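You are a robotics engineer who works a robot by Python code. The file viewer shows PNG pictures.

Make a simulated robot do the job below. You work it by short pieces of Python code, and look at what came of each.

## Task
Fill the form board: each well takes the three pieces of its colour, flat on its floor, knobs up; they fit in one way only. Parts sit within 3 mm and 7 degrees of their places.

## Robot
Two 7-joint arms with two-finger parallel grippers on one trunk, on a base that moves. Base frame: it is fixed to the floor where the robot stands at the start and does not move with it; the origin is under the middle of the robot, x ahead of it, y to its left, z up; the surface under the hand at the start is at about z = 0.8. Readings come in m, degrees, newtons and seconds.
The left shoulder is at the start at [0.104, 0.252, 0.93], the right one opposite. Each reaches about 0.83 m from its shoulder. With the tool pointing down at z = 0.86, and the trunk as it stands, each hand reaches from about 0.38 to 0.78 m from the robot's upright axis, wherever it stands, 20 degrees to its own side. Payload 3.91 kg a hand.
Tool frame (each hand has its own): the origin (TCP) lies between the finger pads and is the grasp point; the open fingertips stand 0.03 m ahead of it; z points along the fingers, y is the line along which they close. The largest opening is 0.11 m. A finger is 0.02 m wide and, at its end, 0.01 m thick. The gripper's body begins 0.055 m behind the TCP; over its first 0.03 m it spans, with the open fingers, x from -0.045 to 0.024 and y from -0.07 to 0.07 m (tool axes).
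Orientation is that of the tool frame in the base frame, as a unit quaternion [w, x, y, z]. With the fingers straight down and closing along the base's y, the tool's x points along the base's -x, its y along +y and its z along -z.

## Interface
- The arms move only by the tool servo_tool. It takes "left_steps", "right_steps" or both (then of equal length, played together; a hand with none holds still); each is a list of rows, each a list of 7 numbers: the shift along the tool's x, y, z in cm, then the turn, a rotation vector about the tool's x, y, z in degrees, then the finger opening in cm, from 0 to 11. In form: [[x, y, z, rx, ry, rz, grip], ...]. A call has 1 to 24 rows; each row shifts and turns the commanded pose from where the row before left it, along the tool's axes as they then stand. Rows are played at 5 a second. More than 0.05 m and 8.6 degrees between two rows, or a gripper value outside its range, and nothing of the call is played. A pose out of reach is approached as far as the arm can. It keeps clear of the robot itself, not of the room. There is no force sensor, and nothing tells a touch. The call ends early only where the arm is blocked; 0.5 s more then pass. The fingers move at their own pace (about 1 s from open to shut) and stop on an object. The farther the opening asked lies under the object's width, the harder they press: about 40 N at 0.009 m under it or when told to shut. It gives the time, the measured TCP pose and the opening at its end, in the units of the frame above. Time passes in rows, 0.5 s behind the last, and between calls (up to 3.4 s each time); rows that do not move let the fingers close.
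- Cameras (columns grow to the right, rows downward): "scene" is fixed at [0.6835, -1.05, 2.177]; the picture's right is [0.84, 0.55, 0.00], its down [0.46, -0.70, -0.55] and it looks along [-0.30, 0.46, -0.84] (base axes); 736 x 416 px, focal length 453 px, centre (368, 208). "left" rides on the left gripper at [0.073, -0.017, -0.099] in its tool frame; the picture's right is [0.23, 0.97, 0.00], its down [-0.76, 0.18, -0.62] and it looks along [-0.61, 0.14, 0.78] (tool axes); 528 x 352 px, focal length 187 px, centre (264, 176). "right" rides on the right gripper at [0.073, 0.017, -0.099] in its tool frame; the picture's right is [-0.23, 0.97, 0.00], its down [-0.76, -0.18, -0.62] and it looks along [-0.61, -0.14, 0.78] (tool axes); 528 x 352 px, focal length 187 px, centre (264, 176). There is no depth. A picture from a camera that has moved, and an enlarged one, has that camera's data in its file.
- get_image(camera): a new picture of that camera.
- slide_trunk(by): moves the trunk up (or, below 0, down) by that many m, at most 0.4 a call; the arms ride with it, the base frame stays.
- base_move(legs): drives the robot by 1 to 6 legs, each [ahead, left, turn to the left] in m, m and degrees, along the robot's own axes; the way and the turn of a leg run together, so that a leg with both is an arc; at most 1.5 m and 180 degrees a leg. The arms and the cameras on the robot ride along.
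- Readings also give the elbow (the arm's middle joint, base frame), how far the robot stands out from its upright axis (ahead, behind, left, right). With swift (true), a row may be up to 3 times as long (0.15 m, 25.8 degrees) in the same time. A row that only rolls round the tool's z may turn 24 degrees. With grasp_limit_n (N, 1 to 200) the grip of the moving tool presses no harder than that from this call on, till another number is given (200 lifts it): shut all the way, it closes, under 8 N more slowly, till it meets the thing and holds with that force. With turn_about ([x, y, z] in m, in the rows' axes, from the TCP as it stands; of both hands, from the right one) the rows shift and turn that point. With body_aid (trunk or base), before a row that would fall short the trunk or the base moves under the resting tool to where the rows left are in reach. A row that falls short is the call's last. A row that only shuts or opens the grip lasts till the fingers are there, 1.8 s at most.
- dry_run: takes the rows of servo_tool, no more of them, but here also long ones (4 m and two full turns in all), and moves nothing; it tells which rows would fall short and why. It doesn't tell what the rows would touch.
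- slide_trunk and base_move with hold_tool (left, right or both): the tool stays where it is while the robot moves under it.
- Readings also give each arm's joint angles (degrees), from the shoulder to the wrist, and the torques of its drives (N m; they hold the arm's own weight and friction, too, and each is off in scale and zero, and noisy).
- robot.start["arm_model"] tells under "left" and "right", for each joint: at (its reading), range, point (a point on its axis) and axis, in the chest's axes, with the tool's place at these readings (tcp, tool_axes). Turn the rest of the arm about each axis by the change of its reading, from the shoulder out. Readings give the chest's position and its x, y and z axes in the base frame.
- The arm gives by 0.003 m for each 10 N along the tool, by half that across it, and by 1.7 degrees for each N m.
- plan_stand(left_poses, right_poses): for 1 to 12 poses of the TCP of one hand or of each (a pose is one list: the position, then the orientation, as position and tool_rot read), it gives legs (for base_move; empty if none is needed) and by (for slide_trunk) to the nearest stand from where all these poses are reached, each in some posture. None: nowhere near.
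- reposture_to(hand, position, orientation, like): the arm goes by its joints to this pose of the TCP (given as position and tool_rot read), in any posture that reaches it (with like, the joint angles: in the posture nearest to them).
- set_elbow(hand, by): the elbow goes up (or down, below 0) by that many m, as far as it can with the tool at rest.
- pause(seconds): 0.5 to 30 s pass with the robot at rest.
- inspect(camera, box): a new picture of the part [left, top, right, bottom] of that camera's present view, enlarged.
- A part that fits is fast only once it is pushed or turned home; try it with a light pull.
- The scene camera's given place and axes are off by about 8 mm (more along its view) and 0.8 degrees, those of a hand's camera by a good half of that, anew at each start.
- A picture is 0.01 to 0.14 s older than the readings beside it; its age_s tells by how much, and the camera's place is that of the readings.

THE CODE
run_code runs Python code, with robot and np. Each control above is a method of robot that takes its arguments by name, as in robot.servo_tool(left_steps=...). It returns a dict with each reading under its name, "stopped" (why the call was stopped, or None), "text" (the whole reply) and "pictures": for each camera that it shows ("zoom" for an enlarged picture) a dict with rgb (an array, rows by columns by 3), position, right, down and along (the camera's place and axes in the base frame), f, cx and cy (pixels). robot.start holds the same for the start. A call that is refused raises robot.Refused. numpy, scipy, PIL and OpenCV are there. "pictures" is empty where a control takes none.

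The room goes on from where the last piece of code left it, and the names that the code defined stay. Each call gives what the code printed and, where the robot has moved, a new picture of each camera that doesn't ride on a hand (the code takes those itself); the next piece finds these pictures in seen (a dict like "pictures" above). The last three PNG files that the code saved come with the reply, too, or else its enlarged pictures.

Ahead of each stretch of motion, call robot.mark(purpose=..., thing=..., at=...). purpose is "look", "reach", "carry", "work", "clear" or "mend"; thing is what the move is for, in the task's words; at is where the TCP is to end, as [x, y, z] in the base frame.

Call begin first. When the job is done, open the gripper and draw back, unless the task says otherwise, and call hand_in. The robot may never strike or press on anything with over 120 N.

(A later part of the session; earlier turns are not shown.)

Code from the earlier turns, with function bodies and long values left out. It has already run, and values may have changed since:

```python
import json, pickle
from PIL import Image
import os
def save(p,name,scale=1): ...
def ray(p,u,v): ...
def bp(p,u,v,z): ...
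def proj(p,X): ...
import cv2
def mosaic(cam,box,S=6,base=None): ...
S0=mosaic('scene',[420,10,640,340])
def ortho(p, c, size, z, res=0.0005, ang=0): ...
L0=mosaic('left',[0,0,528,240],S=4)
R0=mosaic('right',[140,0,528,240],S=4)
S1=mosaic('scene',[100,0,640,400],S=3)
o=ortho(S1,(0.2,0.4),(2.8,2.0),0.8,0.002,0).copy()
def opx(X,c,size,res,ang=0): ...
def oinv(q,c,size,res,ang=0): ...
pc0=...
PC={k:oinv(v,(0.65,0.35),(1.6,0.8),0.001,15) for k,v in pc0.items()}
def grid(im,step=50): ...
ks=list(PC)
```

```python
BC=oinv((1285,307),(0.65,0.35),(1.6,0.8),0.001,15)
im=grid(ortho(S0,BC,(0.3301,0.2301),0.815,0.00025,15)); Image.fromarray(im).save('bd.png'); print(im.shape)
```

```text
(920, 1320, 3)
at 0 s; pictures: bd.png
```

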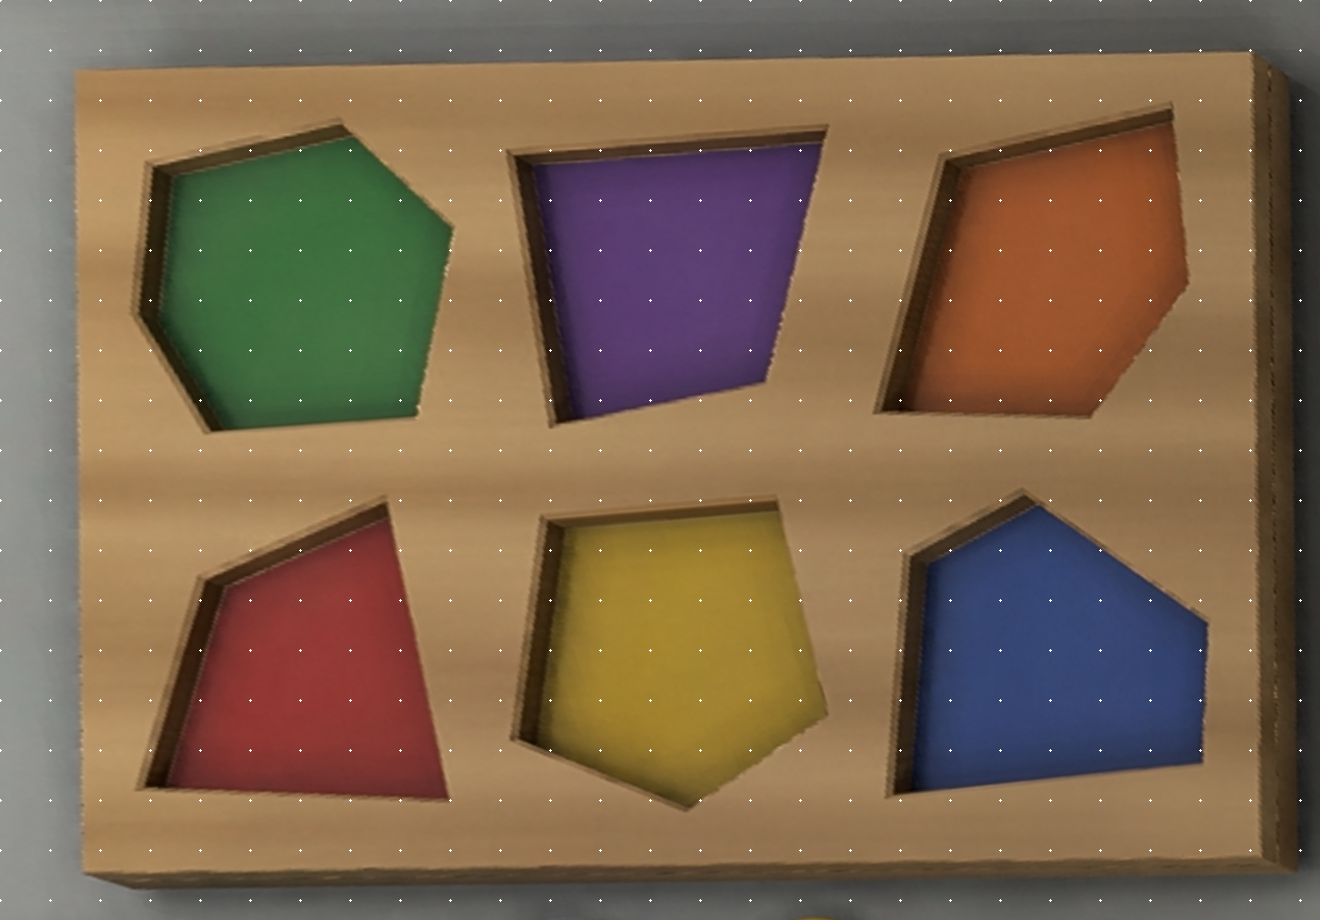

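```python
lib=r'''
import numpy as np, cv2, pickle
from scipy.spatial.transform import Rotation as Rot
from scipy.optimize import least_squares
from scipy.ndimage import map_coordinates, gaussian_filter1d
from PIL import Image
def R2(a): return np.array([[np.cos(a),-np.sin(a)],[np.sin(a),np.cos(a)]])
def area(P): return 0.5*np.sum(P[:,0]*np.roll(P[:,1],-1)-P[:,1]*np.roll(P[:,0],-1))
def ccw(P): P=np.asarray(P,float); return P if area(P)>0 else P[::-1].copy()
def normals(P):
    e=np.roll(P,-1,0)-P; n=np.stack([e[:,1],-e[:,0]],1); return n/np.linalg.norm(n,axis=1)[:,None]
def offset(P,d):
    n=normals(P); n0=np.roll(n,1,0); return P+d*(n+n0)/(1+np.sum(n*n0,1))[:,None]
def camR(p):
    R=np.stack([p['right'],p['down'],p['along']],1).astype(float); U,_,V=np.linalg.svd(R); return U@V
def corr(p,c):
    R=camR(p); R1=R@Rot.from_rotvec(c[:3]).as_matrix()
    q=dict(p); q.update(position=np.array(p['position'])+R@c[3:6],right=R1[:,0],down=R1[:,1],along=R1[:,2]); return q
def proj(p,X):
    d=np.asarray(X)-np.array(p['position']); a=d@np.array(p['along'])
    return np.stack([p['cx']+p['f']*(d@np.array(p['right']))/a,p['cy']+p['f']*(d@np.array(p['down']))/a],-1)
def z3(P,z): P=np.asarray(P,float); return np.concatenate([P,np.full(P.shape[:-1]+(1,),z)],-1)
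def hit_prism(X,C,P,z0,z1,eps=2e-4):
    # segments X->C blocked by the convex prism (P, z0..z1)?
    n=np.vstack([z3(normals(P),0),[0,0,1],[0,0,-1]]); d=np.r_[np.sum(normals(P)*P,1),z1,-z0]-eps
    D=C-X; a=D@n.T; b=d-X@n.T
    with np.errstate(all='ignore'): t=b/a
    lo=np.where(a<0,t,-np.inf).max(1).clip(0,None); hi=np.where(a>0,t,np.inf).min(1).clip(None,1)
    return (lo<hi)&~np.any((a==0)&(b<0),1)
def circ(r,n=16): a=np.arange(n)*2*np.pi/n; return r*np.stack([np.cos(a),np.sin(a)],1)
def search(p,X,T,rng,minc=6,sig=0.8,pick='near'):
    # look for edges along the picture normal; returns uv, normal, ok, colours on both sides
    u=proj(p,X); t=proj(p,X+T*1e-4)-u; t/=np.linalg.norm(t,axis=1)[:,None]+1e-12; n=np.stack([t[:,1],-t[:,0]],1)
    s=np.arange(-rng-4,rng+4.01,0.5); im=p['rgb']
    acc=0
    for k in (-1.5,-0.5,0.5,1.5):
        q=(u+k*t)[:,None]+s[None,:,None]*n[:,None]; q=q.astype(np.float32)
        acc=acc+cv2.remap(im,q[...,0],q[...,1],cv2.INTER_LINEAR,borderMode=cv2.BORDER_REPLICATE).astype(float)/4
    g=np.linalg.norm(gaussian_filter1d(acc,sig*2,axis=1,order=1),axis=2)*2
    gi=g*(np.abs(s)<=rng)*np.exp(-0.5*(s/(rng*0.9))**2)
    loc=np.zeros_like(g,bool); loc[:,1:-1]=(g[:,1:-1]>=g[:,:-2])&(g[:,1:-1]>g[:,2:])
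    i=np.argmax(gi*loc,1).clip(1,len(s)-2); r=np.arange(len(u))
    a,b,c=g[r,i-1],g[r,i],g[r,i+1]; off=s[i]+0.5*(0.5*(a-c)/np.minimum(a-2*b+c,-1e-9)).clip(-1,1)
    H,W=im.shape[:2]
    ok=(b>minc)&(np.abs(off)<=rng)&(u[:,0]>rng+4)&(u[:,0]<W-rng-5)&(u[:,1]>rng+4)&(u[:,1]<H-rng-5)&((X-p['position'])@p['along']>0.02)
    return u+off[:,None]*n,n,ok,acc[r,(i-6).clip(0,None)],acc[r,(i+6).clip(None,len(s)-1)],b
HUE=dict(r=0,o=22,y=47,g=122,b=222,p=272)
def iscol(c,k,tol=None):
    hsv=cv2.cvtColor((c/255).astype(np.float32).reshape(-1,1,3),cv2.COLOR_RGB2HSV).reshape(c.shape)
    dh=np.abs((hsv[...,0]-HUE[k]+180)%360-180)
    return (dh<(tol or dict(r=13,o=11,y=11,g=18,b=18,p=22)[k]))&(hsv[...,1]>0.33)
def piece_feats(P,t,kr,kh,C,step=0.0015):
    # C: the camera in the piece's frame (origin: knob axis, z=0 at the underside). rows: kind,i,s
    F=[]; n=normals(P); m=len(P); front=np.sum((C[:2]-P)*n,1)
    for i in range(m):
        L=np.linalg.norm(P[(i+1)%m]-P[i]); k=int((L-0.002)/step)
        if k<1: continue
        ss=(0.001+(np.arange(k)+0.5)/k*(L-0.002))/L
        wv=front[i]/(C[2]-t)*t   # seen width of the side
        for s in ss:
            if wv<0 or wv>0.0012: F.append((0,i,s,wv<0))
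            if wv>0.0012: F.append((1,i,s,1))
    a0=np.arctan2(C[1],C[0]); D=np.hypot(C[0],C[1])
    for a in np.arange(24)*np.pi/12: F.append((2,0,a0+a,np.cos(a)<0))
    if D>kr*1.5:
        for a in np.linspace(-1.2,1.2,9): F.append((3,0,a0+a,0))
        da=np.arccos(kr/D)
        if D/(C[2]-t)*kh>0.003:
            for sg in (-1,1):
                for s in np.linspace(0.15,0.85,7): F.append((4,s,a0+sg*da,1))
    F=np.array(F,float); X,T=feat_pts(F,P,t,kr,kh)
    vis=~(hit_prism(X,C,circ(kr+0.0007),t,t+kh+0.0007)&(F[:,0]<2))
    return F[vis]
def feat_pts(F,P,t,kr,kh):
    X=np.zeros((len(F),3)); T=X.copy(); k=F[:,0]; m=len(P)
    e=k<2; i=F[e,1].astype(int); d=P[(i+1)%m]-P[i]
    X[e,:2]=P[i]+d*F[e,2:3]; X[e,2]=t*(k[e]==0); T[e,:2]=d/np.linalg.norm(d,axis=1)[:,None]
    e=k>=2; a=F[e,2]; X[e,0]=kr*np.cos(a); X[e,1]=kr*np.sin(a); T[e,0]=-np.sin(a); T[e,1]=np.cos(a)
    X[k==2,2]=t+kh; X[k==3,2]=t; X[k==4,2]=t+kh*F[k==4,1]; T[k==4]=[0,0,1]
    return X,T
def Tz(x,y,z,a):
    T=np.eye(4); T[:2,:2]=R2(a); T[:3,3]=x,y,z; return T
def ap(T,X): return X@T[:3,:3].T+T[:3,3]
def inv(T): return np.linalg.inv(T)
'''
open('lib.py','w').write(lib); exec(lib)
A=dict(
r1=([(73,165),(232,122),(297,279),(110,243)],(160,188)),
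r2=([(590,83),(675,102),(584,290),(484,312)],(550,125)),
r3=([(997,100),(1080,192),(902,290),(887,238)],(935,161)),
y1=([(94,564),(243,499),(286,686),(120,693)],(152,601)),
y2=([(455,650),(677,497),(705,568),(590,680)],(500,604)),
y3=([(1030,487),(1075,514),(1005,693),(897,672),(879,640)],(890,608)),
g1=([(79,118),(293,110),(256,285),(163,301),(72,135)],(151,180)),
g2=([(552,66),(646,141),(629,326),(516,275)],(526,225)),
g3=([(1008,60),(1055,54),(975,343),(913,158)],(888,146)),
b1=([(73,483),(280,583),(290,686),(146,695)],(133,614)),
b2=([(517,465),(586,464),(682,735),(668,741),(499,598)],(504,553)),
b3=([(869,599),(1079,528),(1086,664)],(980,573)),
o1=([(108,99),(253,137),(243,301),(145,264)],(141,168)),
o2=([(553,96),(672,193),(676,290),(510,279),(472,240)],(507,185)),
o3=([(954,45),(1087,326),(1068,350),(907,158)],(868,131)),
p1=([(121,497),(293,574),(178,703),(90,674)],(121,594)),
p2=([(541,499),(650,518),(612,700),(536,678)],(526,535)),
p3=([(1063,477),(1109,530),(873,719),(850,656)],(972,516)))
def relift(xy,z0,z1,p=S0):
    C=np.array(p['position']); return C[:2]+(xy-C[:2])*(C[2]-z1)/(C[2]-z0)
SH={};PO={}
for k,(v,kn) in A.items():
    v=oinv(np.array(v)%400,PC[k],(0.1001,0.1001),0.00025,15); kn=relift(oinv(np.array(kn)%400,PC[k],(0.1001,0.1001),0.00025,15),0.81,0.826)
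    SH[k]=ccw(v-kn); PO[k]=np.r_[kn,0.]
WA=dict(g=[(146,161),(341,119),(455,228),(420,417),(205,434),(131,314)],p=[(506,150),(830,125),(767,382),(550,429)],o=[(940,155),(1173,101),(1190,283),(1093,418),(873,413)],r=[(198,577),(387,494),(450,801),(135,790)],y=[(541,516),(778,495),(829,715),(688,812),(510,739)],b=[(904,551),(1023,488),(1209,621),(1204,764),(885,798)],B=[(76,70),(1252,51),(1262,857),(83,872)])
WL={k:ccw(oinv(v,BC,(0.3301,0.2301),0.00025,15)) for k,v in WA.items()}
for c in 'rygbop': print(c, area(WL[c])*1e6, sum(area(SH[c+i]) for i in '123')*1e6)
def draw_piece(im,p,P,T,t=0.01,kr=0.006,kh=0.016,col=(255,255,255),th=1):
    for X in (z3(P,t),z3(circ(kr,24),t+kh)):
        cv2.polylines(im,[np.round(proj(p,ap(T,X))*16).astype(np.int32)],True,col,th,cv2.LINE_AA,4)
for nm,p in (('L',L0),('R',R0)):
    im=p['rgb'].copy()
    for k in SH: draw_piece(im,p,SH[k],Tz(*PO[k][:2],0.8,0))
    Image.fromarray(im[:,:1500]).save(nm+'.png')
```

```text
r 4094.9999999999995 3487.156249999999
y 4723.843750000008 4099.187500000002
g 4987.781250000004 4346.812500000001
b 4676.781249999984 4036.8437499999927
o 4580.781249999999 3917.0624999999986
p 4509.5 3766.5624999999973
at 0 s; pictures: L.png, R.png
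```

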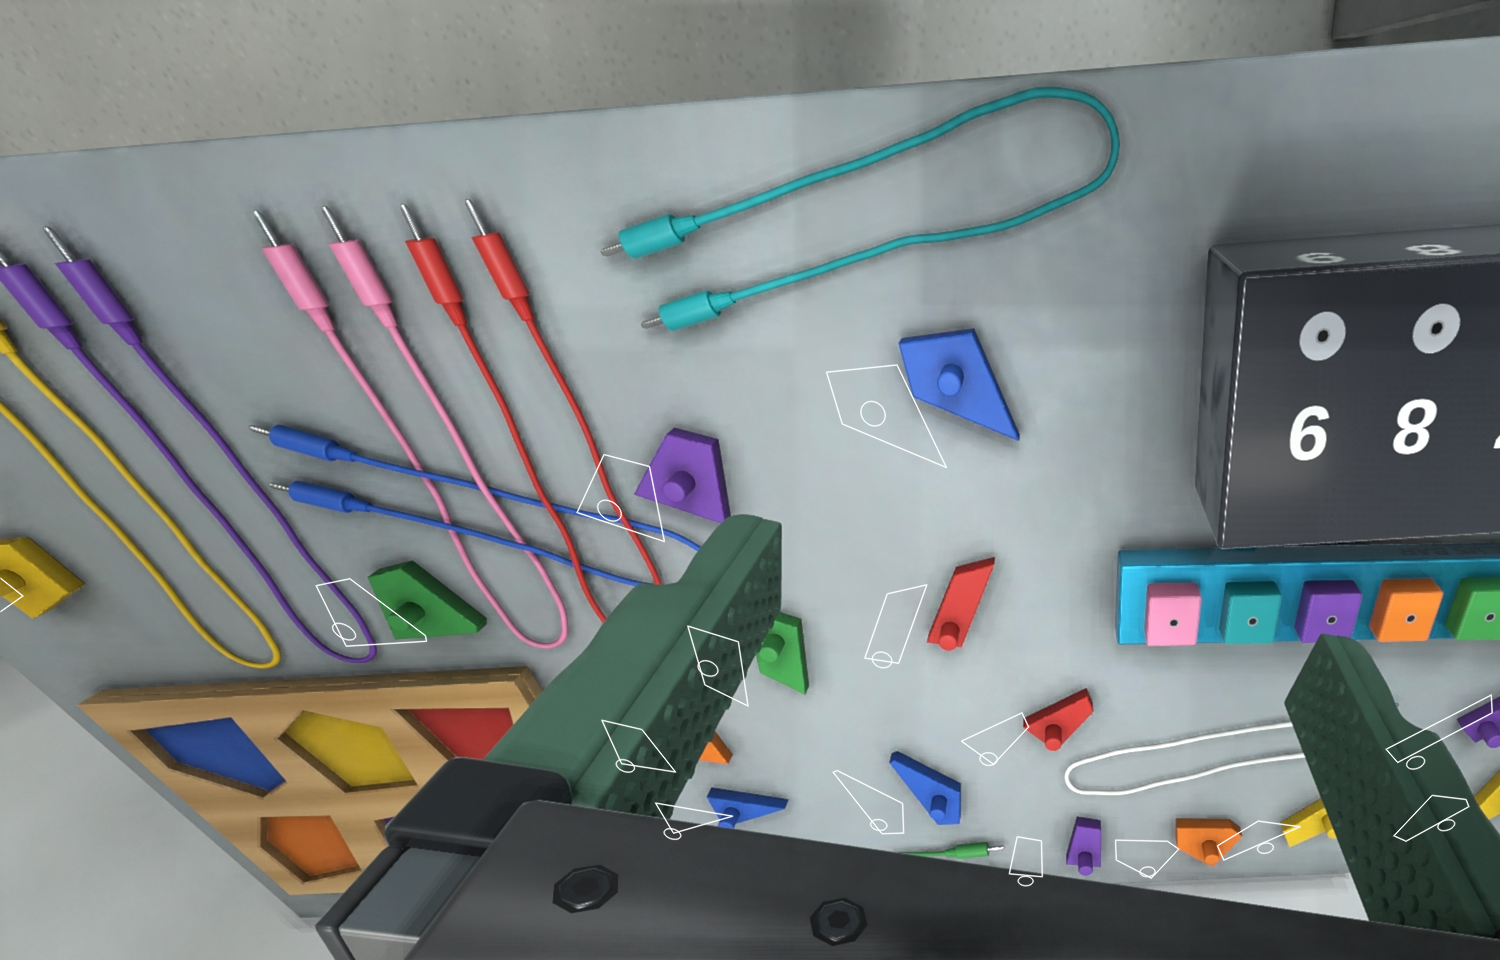

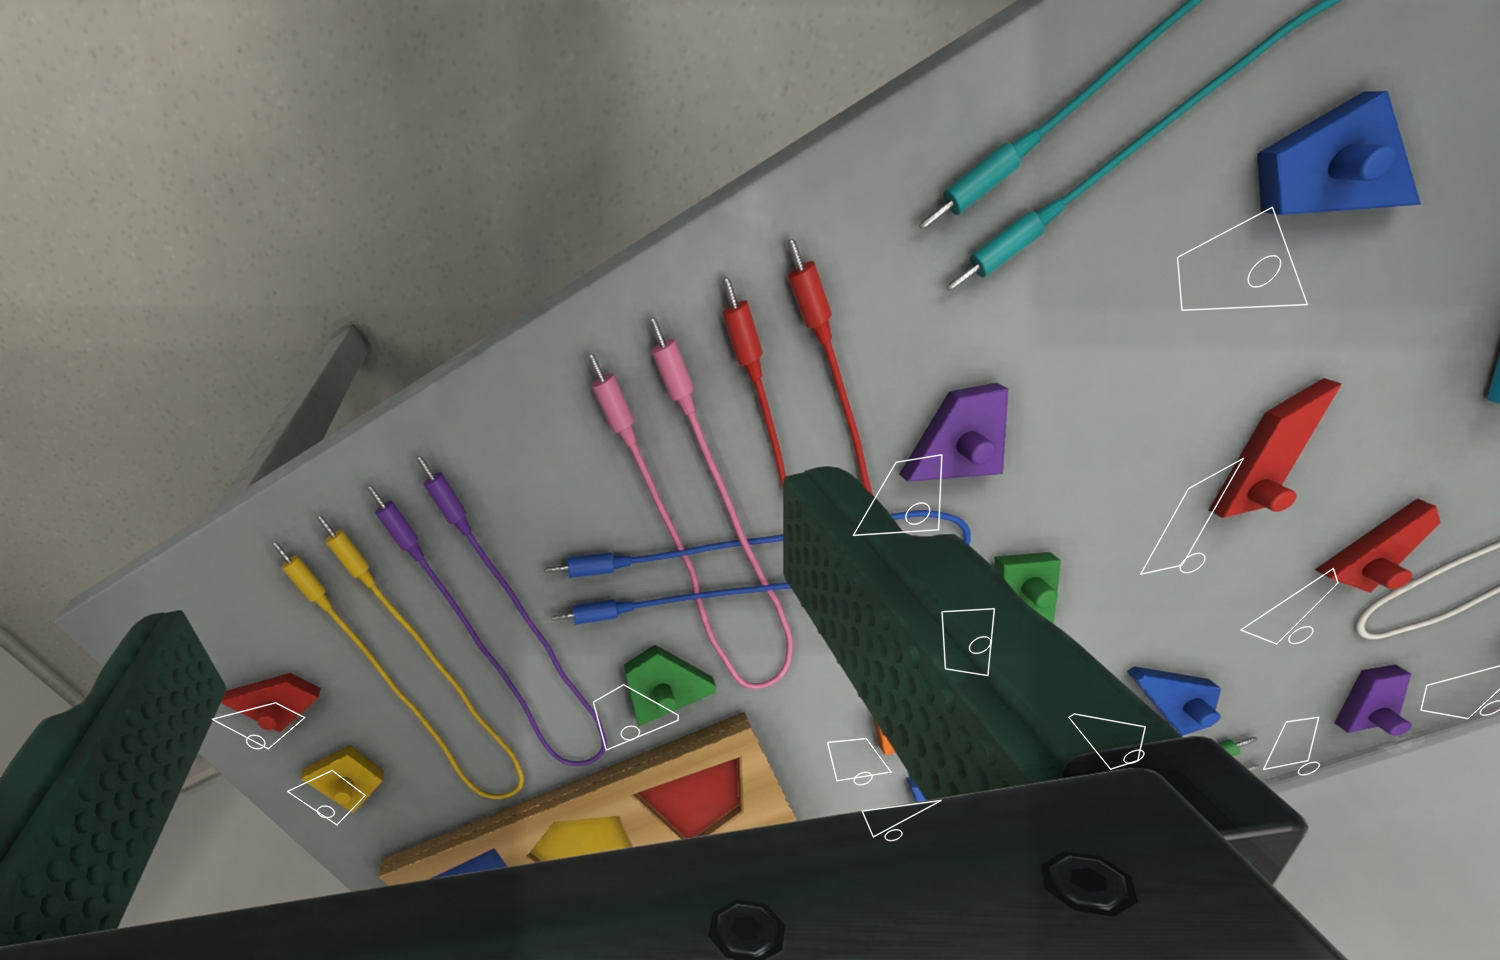

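```python
kL=dict(b1=(950,381),p1=(676,489),g1=(402,617),r2=(948,641),g2=(770,650),r3=(1052,741),b2=(938,810),b3=(727,820),p2=(1085,866),o2=(1211,856),p3=(1493,738),y3=(1524,803),g3=(1692,801),o3=(1855,775))
kR=dict(b1=(1378,159),p1=(980,452),r2=(1281,500),r3=(1398,578),g2=(1042,597),g1=(666,704),r1=(266,723),y1=(342,797),b2=(1208,717),p2=(1398,727))
kS={k:proj(S0,np.r_[PO[k][:2],0.826]) for k in SH}
ks=list(SH)
sg=np.r_[[np.radians(0.6)]*3,0.006,0.006,0.012,[np.radians(0.35)]*3,[0.003]*3,[np.radians(0.35)]*3,[0.003]*3]
def f(x):
    r=[x[:18]/sg]; z=x[18]
    for p,c,kk in ((S0,x[:6],kS),(L0,x[6:12],kL),(R0,x[12:18],kR)):
        q=corr(p,c)
        for k,uv in kk.items(): i=ks.index(k); r.append((proj(q,np.r_[x[19+2*i:21+2*i],z])-uv)/1.0)
    return np.concatenate(r)
x0=np.r_[np.zeros(18),0.826,np.concatenate([PO[k][:2] for k in ks])]
s=least_squares(f,x0,x_scale=0.01); x=s.x
print(np.abs(s.fun[18:]).max(),np.std(s.fun[18:]))
np.set_printoptions(precision=4,suppress=True,linewidth=160)
for i in range(3): print(np.degrees(x[6*i:6*i+3]),x[6*i+3:6*i+6]*1000)
print(x[18], np.sqrt(np.diag(np.linalg.inv(s.jac.T@s.jac)))[:21])
CAL=dict(scene=x[:6].copy(),left=x[6:12].copy(),right=x[12:18].copy()); ZK=x[18]
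```

```text
1.4051331796110844 0.46761388620557237
[ 0.4876 -0.3046 -0.8585] [ -1.1805  -3.007  -12.9431]
[-0.2243 -0.0999  0.1778] [-1.8351 -1.4974 -7.7329]
[ 0.116  -0.0755  0.5862] [ 4.3742 -0.0558  7.9076]
0.8233926231120486 [0.0023 0.0026 0.0033 0.0046 0.0045 0.01   0.0033 0.0027 0.0027 0.0026 0.0024 0.0022 0.0031 0.0028 0.0027 0.0022 0.0023 0.0021 0.0031 0.0031 0.003 ]
at 0 s; pictures: none, as the robot has not moved
```

```python
import time
Sc=corr(S0,CAL['scene'])
def remap_s(xy,z0,z1):
    uv=proj(S0,z3(xy,z0)); return np.array([bp(Sc,u,v,z1)[:2] for u,v in uv.reshape(-1,2)]).reshape(np.shape(xy))
G=dict(zt=ZK-0.026,t=0.010,kr=0.006,kh=0.016)
for i,k in enumerate(ks):
    v=remap_s(SH[k]+PO[k][:2],0.81,G['zt']+0.01); PO[k]=np.r_[x[19+2*i:21+2*i],0]; SH[k]=v-PO[k][:2]
WL0={k:v.copy() for k,v in WL.items()}
IM=[('scene',S0),('left',L0),('right',R0)]
def fingermask(c):
    hsv=cv2.cvtColor((c/255).astype(np.float32).reshape(-1,1,3),cv2.COLOR_RGB2HSV).reshape(c.shape)
    return ((np.abs(hsv[...,0]-152)<17)&(hsv[...,1]>0.25))
def measure_piece(q,k,T,rng,P=None,step=0.0015):
    P=SH[k] if P is None else P
    C=ap(inv(T),q['position']); F=piece_feats(P,G['t'],G['kr'],G['kh'],C,step)
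    X,D=feat_pts(F,P,G['t'],G['kr'],G['kh'])
    uv,n,ok,c0,c1,g=search(q,ap(T,X),D@T[:3,:3].T,rng,minc=2.5)
    a,b=iscol(c0,k[0]),iscol(c1,k[0])
    ok&=(a|b)&~fingermask(c0)&~fingermask(c1)
    w=np.where(a&b,0.4,1.0)
    return F[ok],uv[ok],n[ok],w[ok]
def pack():
    return np.concatenate([CAL['scene'],CAL['left'],CAL['right'],[G[k] for k in ('zt','t','kr','kh')]]+[np.r_[PO[k][:2],SH[k].ravel()] for k in ks])
def unpack(x):
    for i,c in enumerate(('scene','left','right')): CAL[c]=x[6*i:6*i+6].copy()
    for i,k in enumerate(('zt','t','kr','kh')): G[k]=x[18+i]
    j=22
    for k in ks:
        n=SH[k].size; PO[k]=np.r_[x[j:j+2],0]; SH[k]=x[j+2:j+2+n].reshape(-1,2).copy(); j+=2+n
sg=np.r_[[np.radians(0.6)]*3,0.006,0.006,0.012,[np.radians(0.35)]*3,0.003,0.003,0.006,[np.radians(0.35)]*3,0.003,0.003,0.006]
from scipy.sparse import lil_matrix
for it,rng in enumerate((4,3,2)):
    t0=time.time(); M=[]
    for ci,(c,p) in enumerate(IM):
        q=corr(p,CAL[c])
        for k in ks:
            m=measure_piece(q,k,Tz(*PO[k][:2],G['zt'],0),rng)
            if len(m[0])>15: M.append((ci,k)+m)
    xp=pack()
    def f(x):
        unpack(x); r=[x[:18]/sg*3,(x[22:]-xp[22:])/0.002]; Q=[corr(p,CAL[c]) for c,p in IM]
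        for ci,k,F,uv,n,w in M:
            X,_=feat_pts(F,SH[k],G['t'],G['kr'],G['kh']); X=X+np.r_[PO[k][:2],G['zt']]
            r.append(np.sum((proj(Q[ci],X)-uv)*n,1)*w/0.4)
        return np.concatenate(r)
    n0=len(xp)-4
    def gn(f,x,iters=4,n0=0,c=1.5,h=1e-6):
        for i in range(iters):
            r=f(x); J=np.stack([(f(x+h*e)-r)/h for e in np.eye(len(x))],1)
            d=np.zeros(len(x))
            for j in range(5):
                rr=r+J@d; w=1/(1+(rr/c)**2); w[:n0]=1
                H=J.T@(J*w[:,None]); d=-np.linalg.solve(H,J.T@(w*r))
            x=x+d
        return x,f(x),H
    x,r,H=gn(f,xp,2,n0)
    print(it,len(r),np.median(np.abs(r[n0:]))*0.4,G,time.time()-t0)
for c in CAL: print(c,np.degrees(CAL[c][:3]),CAL[c][3:]*1000)
t=[]
for k in ks:
    q=corr(S0,CAL['scene']); u=proj(q,np.r_[PO[k][:2],0.81]).astype(int); Z=2
    im=cv2.resize(q['rgb'][u[1]-65:u[1]+65,u[0]-70:u[0]+70],None,fx=Z,fy=Z,interpolation=cv2.INTER_CUBIC)
    q2=dict(q,f=q['f']*Z,cx=(q['cx']-u[0]+70+0.5)*Z-0.5,cy=(q['cy']-u[1]+65+0.5)*Z-0.5)
    draw_piece(im,q2,SH[k],Tz(*PO[k][:2],G['zt'],0),G['t'],G['kr'],G['kh']); t.append(im)
Image.fromarray(np.vstack([np.hstack(t[i*6:i*6+6]) for i in range(3)])).save('fit.png')
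```

```text
0 7682 0.10196546110433902 {'zt': np.float64(0.7971861854431006), 't': np.float64(0.010649062702280693), 'kr': np.float64(0.005759742897840828), 'kh': np.float64(0.015514165543046571)} 4.341266632080078
1 8169 0.08994198201548625 {'zt': np.float64(0.797193825738141), 't': np.float64(0.01067848202458152), 'kr': np.float64(0.005751977859249729), 'kh': np.float64(0.01562894505386706)} 3.728222608566284
2 8166 0.08828928843968958 {'zt': np.float64(0.7972258250981549), 't': np.float64(0.010686098559393073), 'kr': np.float64(0.005754471726041952), 'kh': np.float64(0.015653724205922547)} 3.754190444946289
scene [ 0.4608 -0.2472 -0.9352] [ -2.799   -3.6655 -12.0653]
left [-0.0045  0.12    0.3045] [-2.7997 -2.1951 -5.3505]
right [0.4113 0.0956 0.4568] [3.0886 1.5626 9.1765]
at 0 s; pictures: fit.png
```

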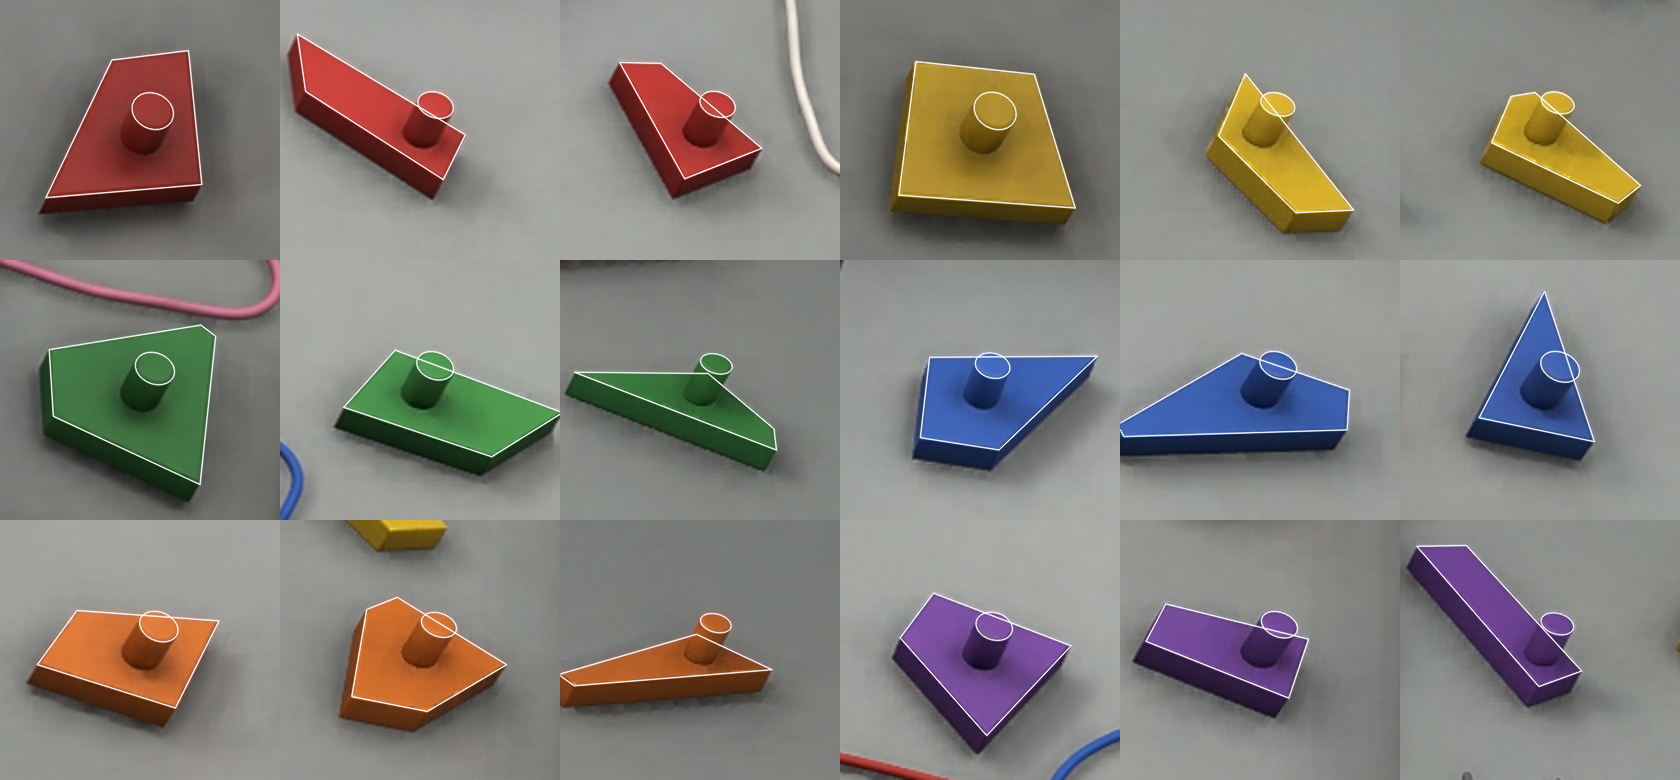

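```python
Image.fromarray(S0['rgb'][1220:1540,700:1100]).resize((1200,960),Image.BICUBIC).save('w1.png')
z=robot.inspect(camera='left',box=[15,160,140,235])['pictures']['zoom']; save(z,'w2.png',2.4)
z=robot.inspect(camera='right',box=[260,170,348,228])['pictures']['zoom']; save(z,'w3.png',2.4)
```

```text
at 0 s; pictures: w1.png, w2.png, w3.png
```

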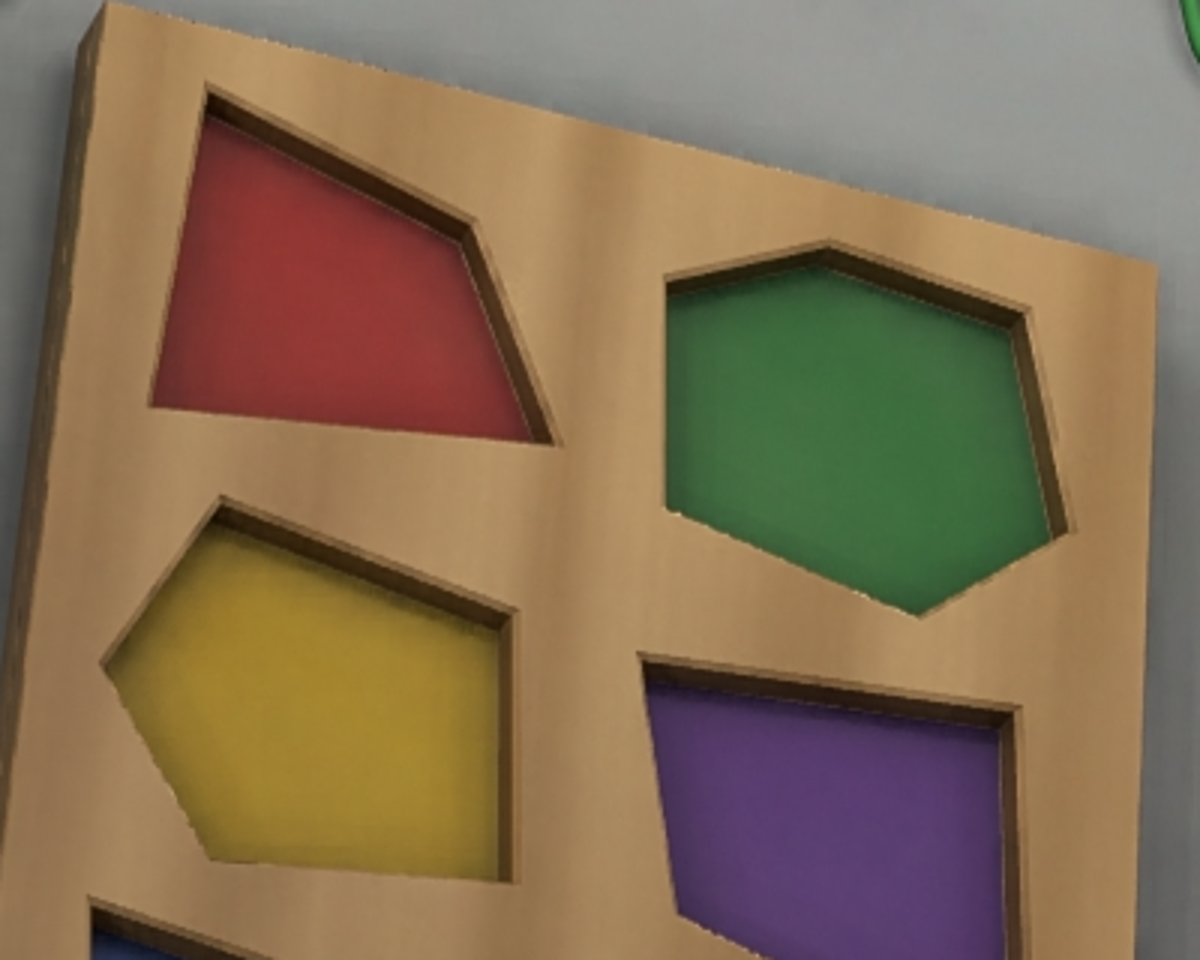

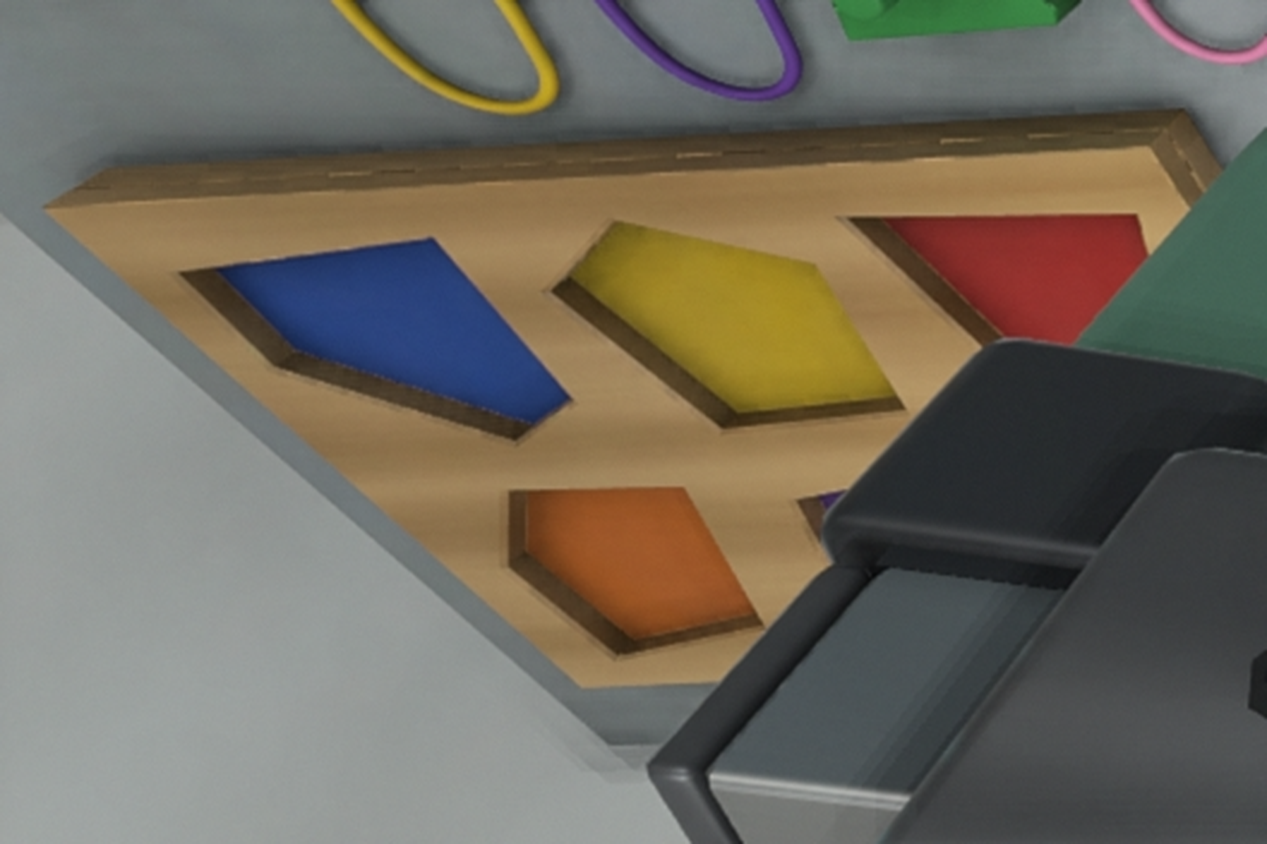

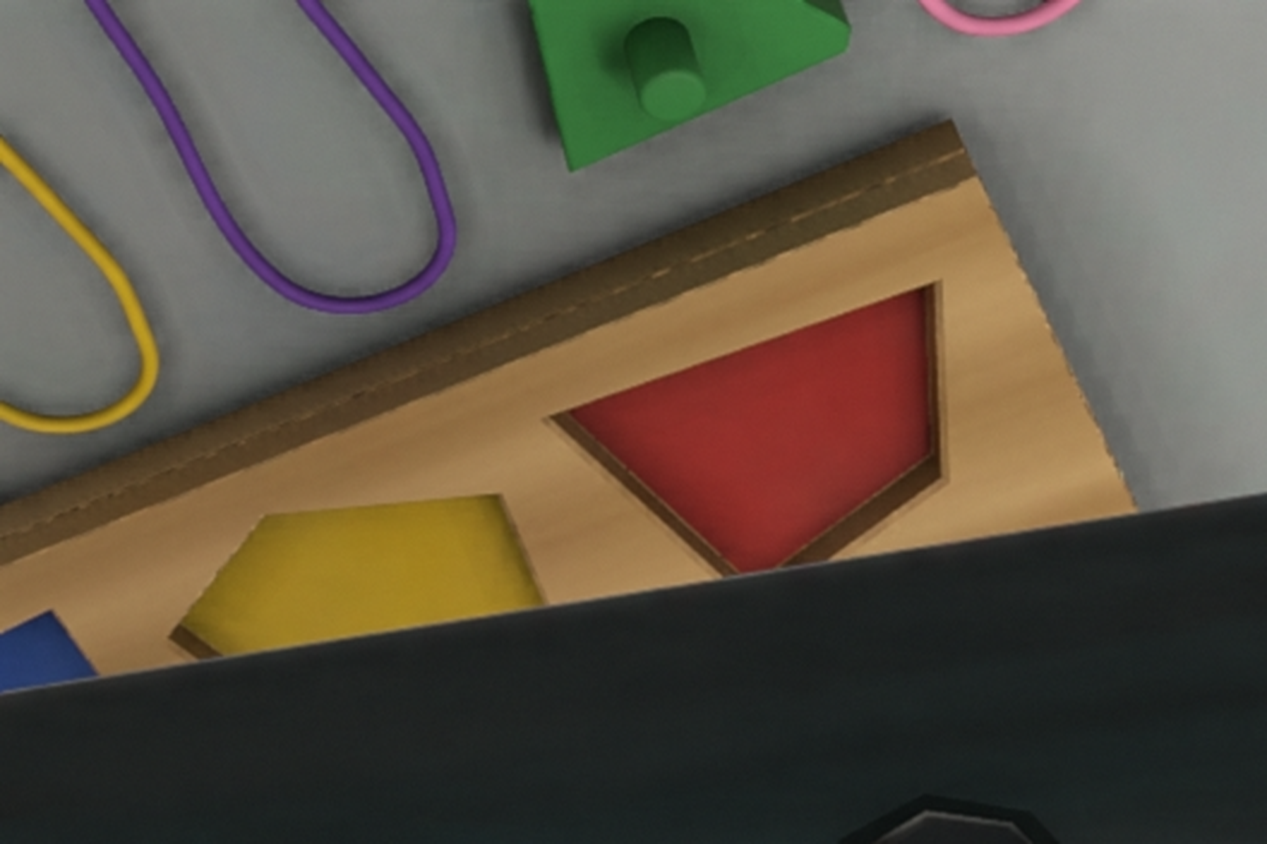

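```python
lib2=r'''
def gn(f,x,iters=4,n0=0,c=1.5,h=1e-6):
    for i in range(iters):
        r=f(x); J=np.stack([(f(x+h*e)-r)/h for e in np.eye(len(x))],1)
        d=np.zeros(len(x))
        for j in range(6):
            rr=r+J@d; w=1/(1+(rr/c)**2); w[:n0]=1
            H=J.T@(J*w[:,None]); d=-np.linalg.solve(H,J.T@(w*r))
        x=x+d
    return x,f(x),H
def inside(P,X,m=0): return np.all(X@normals(P).T-np.sum(normals(P)*P,1)<=-m,axis=-1)
def board_feats(c,C,step=0.002):
    P=WB[c]; n=normals(P); m=len(P); F=[]; hb,hf,ch,cz=G['hb'],G['hf'],G['ch'],G['cz']
    for i in range(m):
        L=np.linalg.norm(P[(i+1)%m]-P[i]); k=int((L-0.004)/(step*(2 if c=='B' else 1))); ss=(0.002+(np.arange(k)+0.5)/k*(L-0.004))/L
        sl=(C[:2]-P[i])@n[i]/(C[2]-hb)
        if c=='B': kinds=[3]+([4] if sl>0.15 else [])
        elif sl>ch/cz: kinds=[1]
        elif sl>0.1: kinds=[0]
        elif sl<-0.25: kinds=[0,2]
        else: kinds=[]
        F+=[(kk,i,s) for kk in kinds for s in ss]
    F=np.array(F,float).reshape(-1,3)
    if c!='B':
        X,_=board_pts(F,c); Y=X+(C-X)*((hb-X[:,2])/(C[2]-X[:,2]))[:,None]
        F=F[(F[:,0]!=2)|inside(P,Y[:,:2],0.001)]
    return F
def board_pts(F,c):
    P=WB[c]; m=len(P); k=F[:,0].astype(int); i=F[:,1].astype(int); d=P[(i+1)%m]-P[i]; n=normals(P)[i]
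    X=np.zeros((len(F),3)); X[:,:2]=P[i]+d*F[:,2:3]+n*(k==1)[:,None]*G['ch']
    X[:,2]=np.array([G['hb']-G['cz'],G['hb'],G['hf'],G['hb'],0])[k]
    return X,z3(d/np.linalg.norm(d,axis=1)[:,None],0)
def iswood(c):
    hsv=cv2.cvtColor((c/255).astype(np.float32).reshape(-1,1,3),cv2.COLOR_RGB2HSV).reshape(c.shape)
    return (np.abs(hsv[...,0]-35)<12)&(hsv[...,1]>0.2)&(hsv[...,1]<0.68)&(hsv[...,2]>0.33)
def measure_board(q,c,T,rng,occ=(),step=0.002):
    C=ap(inv(T),q['position']); F=board_feats(c,C,step); X,D=board_pts(F,c); Xw=ap(T,X)
    uv,n,ok,c0,c1,g=search(q,Xw,D@T[:3,:3].T,rng,minc=2.5)
    ok&=~fingermask(c0)&~fingermask(c1)
    k=F[:,0]
    ok&=np.where(k==2,iscol(c0,c)|iscol(c1,c),True) if c!='B' else True
    ok&=np.where((k==2)|(k==4),True,iswood(c0)|iswood(c1))
    for P,To,z0,z1 in occ: Ti=inv(To); ok&=~hit_prism(ap(Ti,Xw),ap(Ti,q['position']),P,z0,z1)
    w=np.where(k==4,0.4,np.where(k==2,0.6,1.0))
    return F[ok],uv[ok],n[ok],w[ok]
'''
open('lib2.py','w').write(lib2); exec(lib2)
Sc=corr(S0,CAL['scene'])
G.update(hb=0.016,hf=0.008,ch=0.001,cz=0.001)
Ww={k:remap_s(v,0.815,G['zt']+G['hb']) for k,v in WL0.items()}
B=Ww['B']; e=[B[(i+1)%4]-B[i] for i in range(4)]
print([ (np.linalg.norm(v).round(4),np.degrees(np.arctan2(v[1],v[0])).round(2)) for v in e])
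ba=np.mean([np.arctan2(v[1],v[0])%(np.pi/2) for v in e]); TB=Tz(*B.mean(0),G['zt'],ba)
WB={k:(v-B.mean(0))@R2(ba) for k,v in Ww.items()}
for k in 'rygbop': WB[k]=offset(WB[k],-0.001)
wk=list('rygbopB'); gk=['hb','hf','ch']
def packb(): return np.concatenate([[G[k] for k in gk]]+[WB[k].ravel() for k in wk])
def unpackb(x):
    for i,k in enumerate(gk): G[k]=x[i]
    G['cz']=G['ch']; j=len(gk)
    for k in wk: n=WB[k].size; WB[k]=x[j:j+n].reshape(-1,2).copy(); j+=n
Q=[corr(p,CAL[c]) for c,p in IM]
for rng in (4,2.5,1.5,1.5):
    M=[(ci,c)+measure_board(Q[ci],c,TB,rng) for ci in range(3) for c in wk]; M=[m for m in M if len(m[2])>8]
    xp=packb()
    def f(x):
        unpackb(x); r=[(x-xp)/0.003]
        for ci,c,F,uv,n,w in M: r.append(np.sum((proj(Q[ci],ap(TB,board_pts(F,c)[0]))-uv)*n,1)*w/0.4)
        return np.concatenate(r)
    x,r,H=gn(f,xp,2,len(xp)); print(len(r),np.median(np.abs(r[len(xp):]))*.4,x[:3])
print(TB, WB['B'])
for ci,c,F,uv,n,w in M:
    r=np.sum((proj(Q[ci],ap(TB,board_pts(F,c)[0]))-uv)*n,1)
    print(ci,c,[(int(k),int((F[:,0]==k).sum()),round(float(np.median(r[F[:,0]==k])),2),round(float(np.median(np.abs(r[F[:,0]==k]))),2)) for k in np.unique(F[:,0])])
for c in 'rygbop':
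    per=np.linalg.norm(np.roll(WB[c],1,0)-WB[c],axis=1).sum(); a=sum(area(SH[c+i]) for i in '123')
    print(c,area(WB[c])*1e6,a*1e6,(area(WB[c])-a)/per*1000)
```

```text
[(np.float64(0.3015), np.float64(-73.49)), (np.float64(0.2049), np.float64(16.72)), (np.float64(0.3009), np.float64(106.63)), (np.float64(0.2043), np.float64(-163.46))]
2373 0.17518864771062162 [0.018  0.0111 0.0003]
2656 0.1739701564353428 [0.0188 0.0113 0.0009]
2606 0.16725336630561255 [0.0188 0.0113 0.0009]
2605 0.16550737763096227 [0.0188 0.0113 0.0009]
[[ 0.9583 -0.2857  0.      0.8524]
 [ 0.2857  0.9583  0.     -0.0684]
 [ 0.      0.      1.      0.7972]
 [ 0.      0.      0.      1.    ]] [[-0.103   0.1489]
 [-0.1032 -0.1519]
 [ 0.1012 -0.1519]
 [ 0.1012  0.1488]]
0 r [(0, 121, 0.04, 0.12), (2, 46, 0.36, 0.36)]
0 y [(0, 97, 0.12, 0.12), (2, 51, -0.19, 0.19)]
0 g [(0, 116, -0.03, 0.06), (2, 50, 0.26, 0.26)]
0 b [(0, 94, 0.15, 0.16), (2, 41, -0.18, 0.29)]
0 o [(0, 121, 0.08, 0.12), (2, 42, 0.06, 0.1)]
0 p [(0, 125, -0.02, 0.08), (2, 62, 0.25, 0.31)]
0 B [(3, 248, -0.03, 0.1), (4, 123, -0.71, 0.71)]
1 r [(0, 66, -0.17, 0.17), (2, 23, 0.35, 0.43)]
1 y [(0, 52, -0.15, 0.15), (1, 47, -0.13, 0.13), (2, 48, -0.15, 0.15)]
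1 b [(0, 78, -0.04, 0.07), (1, 28, -0.33, 0.33), (2, 39, -0.12, 0.14)]
1 o [(0, 66, -0.05, 0.1), (1, 55, -0.17, 0.17), (2, 58, -0.11, 0.23)]
1 p [(0, 21, -0.22, 0.26), (2, 1, -0.49, 0.49)]
1 B [(3, 141, 0.31, 0.33), (4, 69, -1.17, 1.18)]
2 r [(0, 43, -0.21, 0.21), (1, 37, -0.2, 0.2), (2, 55, 0.35, 0.42)]
2 y [(0, 41, -0.09, 0.36), (1, 21, 0.07, 0.07), (2, 7, -0.17, 0.2)]
2 b [(0, 45, -0.16, 0.21)]
2 B [(3, 102, 0.4, 0.43), (4, 56, -1.16, 1.16)]
r 3997.468005387932 3680.8242515463453 1.2134816893566192
y 4622.208481437732 4316.813770515344 1.1732442188566583
g 4922.0898765367665 4628.537371895853 1.1155909270208981
b 4557.458575209018 4240.931692822721 1.1932775914952323
o 4486.1293433565015 4168.728623494088 1.195465797211938
p 4406.63583802631 4091.590790743409 1.166249704917126
at 0 s; pictures: none, as the robot has not moved
```

```python
import itertools
from scipy.optimize import minimize
def place(k,p): return SH[k]@R2(p[2]).T+p[:2]
def wallgap(c,P): n=normals(WB[c]); return (np.sum(n*WB[c],1)-P@n.T)
def sep(P,Qq):
    a=(Qq@normals(P).T-np.sum(normals(P)*P,1)).min(0).max(); b=(P@normals(Qq).T-np.sum(normals(Qq)*Qq,1)).min(0).max(); return max(a,b)
def cands(k):
    c=k[0]; W=offset(WB[c],-0.001); P=SH[k]; out=[]
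    for i in range(len(W)):
        a,b=W[i],W[(i+1)%len(W)]
        for j in range(len(P)):
            u,v=P[j],P[(j+1)%len(P)]
            if np.linalg.norm(v-u)<0.01: continue
            th=np.arctan2(*(b-a)[::-1])-np.arctan2(*(v-u)[::-1]); Lw=np.linalg.norm(b-a)-np.linalg.norm(v-u)
            if Lw<-0.003: continue
            for s in np.linspace(0,Lw,max(2,int(Lw/0.002))):
                t=a+(b-a)/np.linalg.norm(b-a)*s-R2(th)@u; p=np.r_[t,th]
                if wallgap(c,place(k,p)).min()>-0.0012: out.append(p)
    return out
def relax(c,ps,wi=1.0):
    kk=[c+i for i in '123']; x0=np.r_[(np.array(ps)*[1000,1000,30]).ravel(),0]
    un=lambda x:x[:9].reshape(3,3)/[1000,1000,30]
    Ps=[place(k,p) for k,p in zip(kk,ps)]; ax=[]
    for a,b in itertools.combinations(range(3),2):
        best=max([((Ps[j]@normals(Ps[i]).T-np.sum(normals(Ps[i])*Ps[i],1)).min(0)[e],i,j,e) for i,j in ((a,b),(b,a)) for e in range(len(Ps[i]))]); ax.append(best[1:])
    def con(x):
        Ps=[place(k,p) for k,p in zip(kk,un(x))]; r=[wallgap(c,P).ravel()*1000-x[9] for P in Ps]
        for i,j,e in ax: r.append((Ps[j]-Ps[i][e])@normals(Ps[i])[e]*1000-x[9]*wi)
        return np.concatenate(r)
    s=minimize(lambda x:-x[9],x0,constraints=dict(type='ineq',fun=con),method='SLSQP'); return s.x[9],un(s.x)
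SOL={}
for c in 'rygbop':
    kk=[c+i for i in '123']; Cs=[cands(k) for k in kk]; PP=[[place(k,p) for p in C_] for k,C_ in zip(kk,Cs)]
    S={(a,b):np.array([[sep(P,Q_) for Q_ in PP[b]] for P in PP[a]]) for a,b in ((0,1),(0,2),(1,2))}
    tot=np.minimum(np.minimum(S[0,1][:,:,None],S[0,2][:,None,:]),S[1,2][None])
    res=[]; seen_=[]
    for idx in np.argsort(-tot.ravel())[:300]:
        i,j,l=np.unravel_index(idx,tot.shape); ps=np.array([Cs[0][i],Cs[1][j],Cs[2][l]])
        if any(np.abs(ps-o)[:,:2].max()<0.006 and np.abs(np.sin((ps-o)[:,2]/2)).max()<0.1 for o in seen_): continue
        seen_.append(ps); res.append(relax(c,ps))
        if len(res)>7: break
    res.sort(key=lambda t:-t[0]); print(c,[len(x) for x in Cs],[round(t[0],2) for t in res], 'touching:',round(relax(c,res[0][1],0)[0],2))
    for k,p in zip(kk,res[0][1]): SOL[k]=p
def bpx(X): return np.round(np.stack([660-X[...,1]*4000,460-X[...,0]*4000],-1)*16).astype(np.int32)
COL=dict(r=(220,60,60),y=(220,200,40),g=(60,170,60),b=(70,100,230),o=(240,130,40),p=(160,80,200))
im=np.full((920,1320,3),255,np.uint8)
for c in wk: cv2.polylines(im,[bpx(WB[c])],True,(0,0,0),1,cv2.LINE_AA,4)
for k,p in SOL.items():
    cv2.fillPoly(im,[bpx(place(k,p))],COL[k[0]],cv2.LINE_AA,4); cv2.polylines(im,[bpx(circ(0.006)+p[:2])],True,(0,0,0),1,cv2.LINE_AA,4); cv2.putText(im,k,tuple(int(t) for t in bpx(p[:2])//16+[-12,6]),0,0.6,(0,0,0),2)
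    w=ap(TB,np.r_[p[:2],0]); print(k,PO[k][:2],'->',w[:2],round((np.degrees(p[2]+ba)+180)%360-180,1))
Image.fromarray(im).save('sol.png')
```

```text
r [80, 50, 148] [np.float64(0.83), np.float64(0.83), np.float64(0.83), np.float64(0.83)] touching: 1.05
y [92, 81, 145] [np.float64(0.65), np.float64(0.65), np.float64(0.65), np.float64(0.65), np.float64(-0.95), np.float64(-1.08), np.float64(-1.56)] touching: 0.78
g [55, 47, 46] [np.float64(0.62), np.float64(0.62), np.float64(0.62), np.float64(-1.15), np.float64(-1.15), np.float64(-1.48)] touching: 0.86
b [32, 15, 71] [np.float64(0.73), np.float64(0.73), np.float64(-2.07), np.float64(-2.26), np.float64(-2.77), np.float64(-2.93), np.float64(-3.52)] touching: 0.74
o [81, 108, 20] [np.float64(0.61), np.float64(0.61), np.float64(0.61), np.float64(0.61), np.float64(0.61)] touching: 0.7
p [111, 175, 6] [np.float64(0.69), np.float64(0.69), np.float64(0.69), np.float64(0.69), np.float64(0.69), np.float64(0.69), np.float64(-1.2), np.float64(-1.23)] touching: 0.69
r1 [ 0.6258 -0.2592] -> [ 0.7895 -0.002 ] -93.1
r2 [0.6127 0.3185] -> [0.7533 0.0248] -169.5
r3 [0.6806 0.4013] -> [ 0.7641 -0.0187] -31.0
y1 [ 0.7013 -0.2368] -> [ 0.8243 -0.0889] -178.6
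y2 [0.7216 0.6334] -> [ 0.7832 -0.093 ] -9.2
y3 [0.6632 0.7586] -> [ 0.795  -0.0647] 36.8
g1 [ 0.6723 -0.0087] -> [0.8799 0.049 ] -106.4
g2 [0.6466 0.21  ] -> [0.8663 0.0127] -4.9
g3 [0.6325 0.8805] -> [0.8436 0.0422] 76.1
b1 [0.4602 0.2981] -> [ 0.8342 -0.1577] 111.5
b2 [0.7684 0.3321] -> [ 0.8381 -0.1999] -174.8
b3 [0.8172 0.1771] -> [ 0.8143 -0.1819] 21.9
o1 [0.7501 0.1495] -> [ 0.9042 -0.1495] 75.0
o2 [0.7718 0.5517] -> [ 0.9391 -0.1609] 99.3
o3 [0.5832 0.976 ] -> [ 0.9383 -0.1294] -55.1
p1 [0.5484 0.1612] -> [ 0.8968 -0.0679] 30.3
p2 [0.8073 0.4571] -> [ 0.8724 -0.0464] -158.1
p3 [0.6104 0.7001] -> [ 0.9119 -0.027 ] 146.4
at 0 s; pictures: sol.png
```

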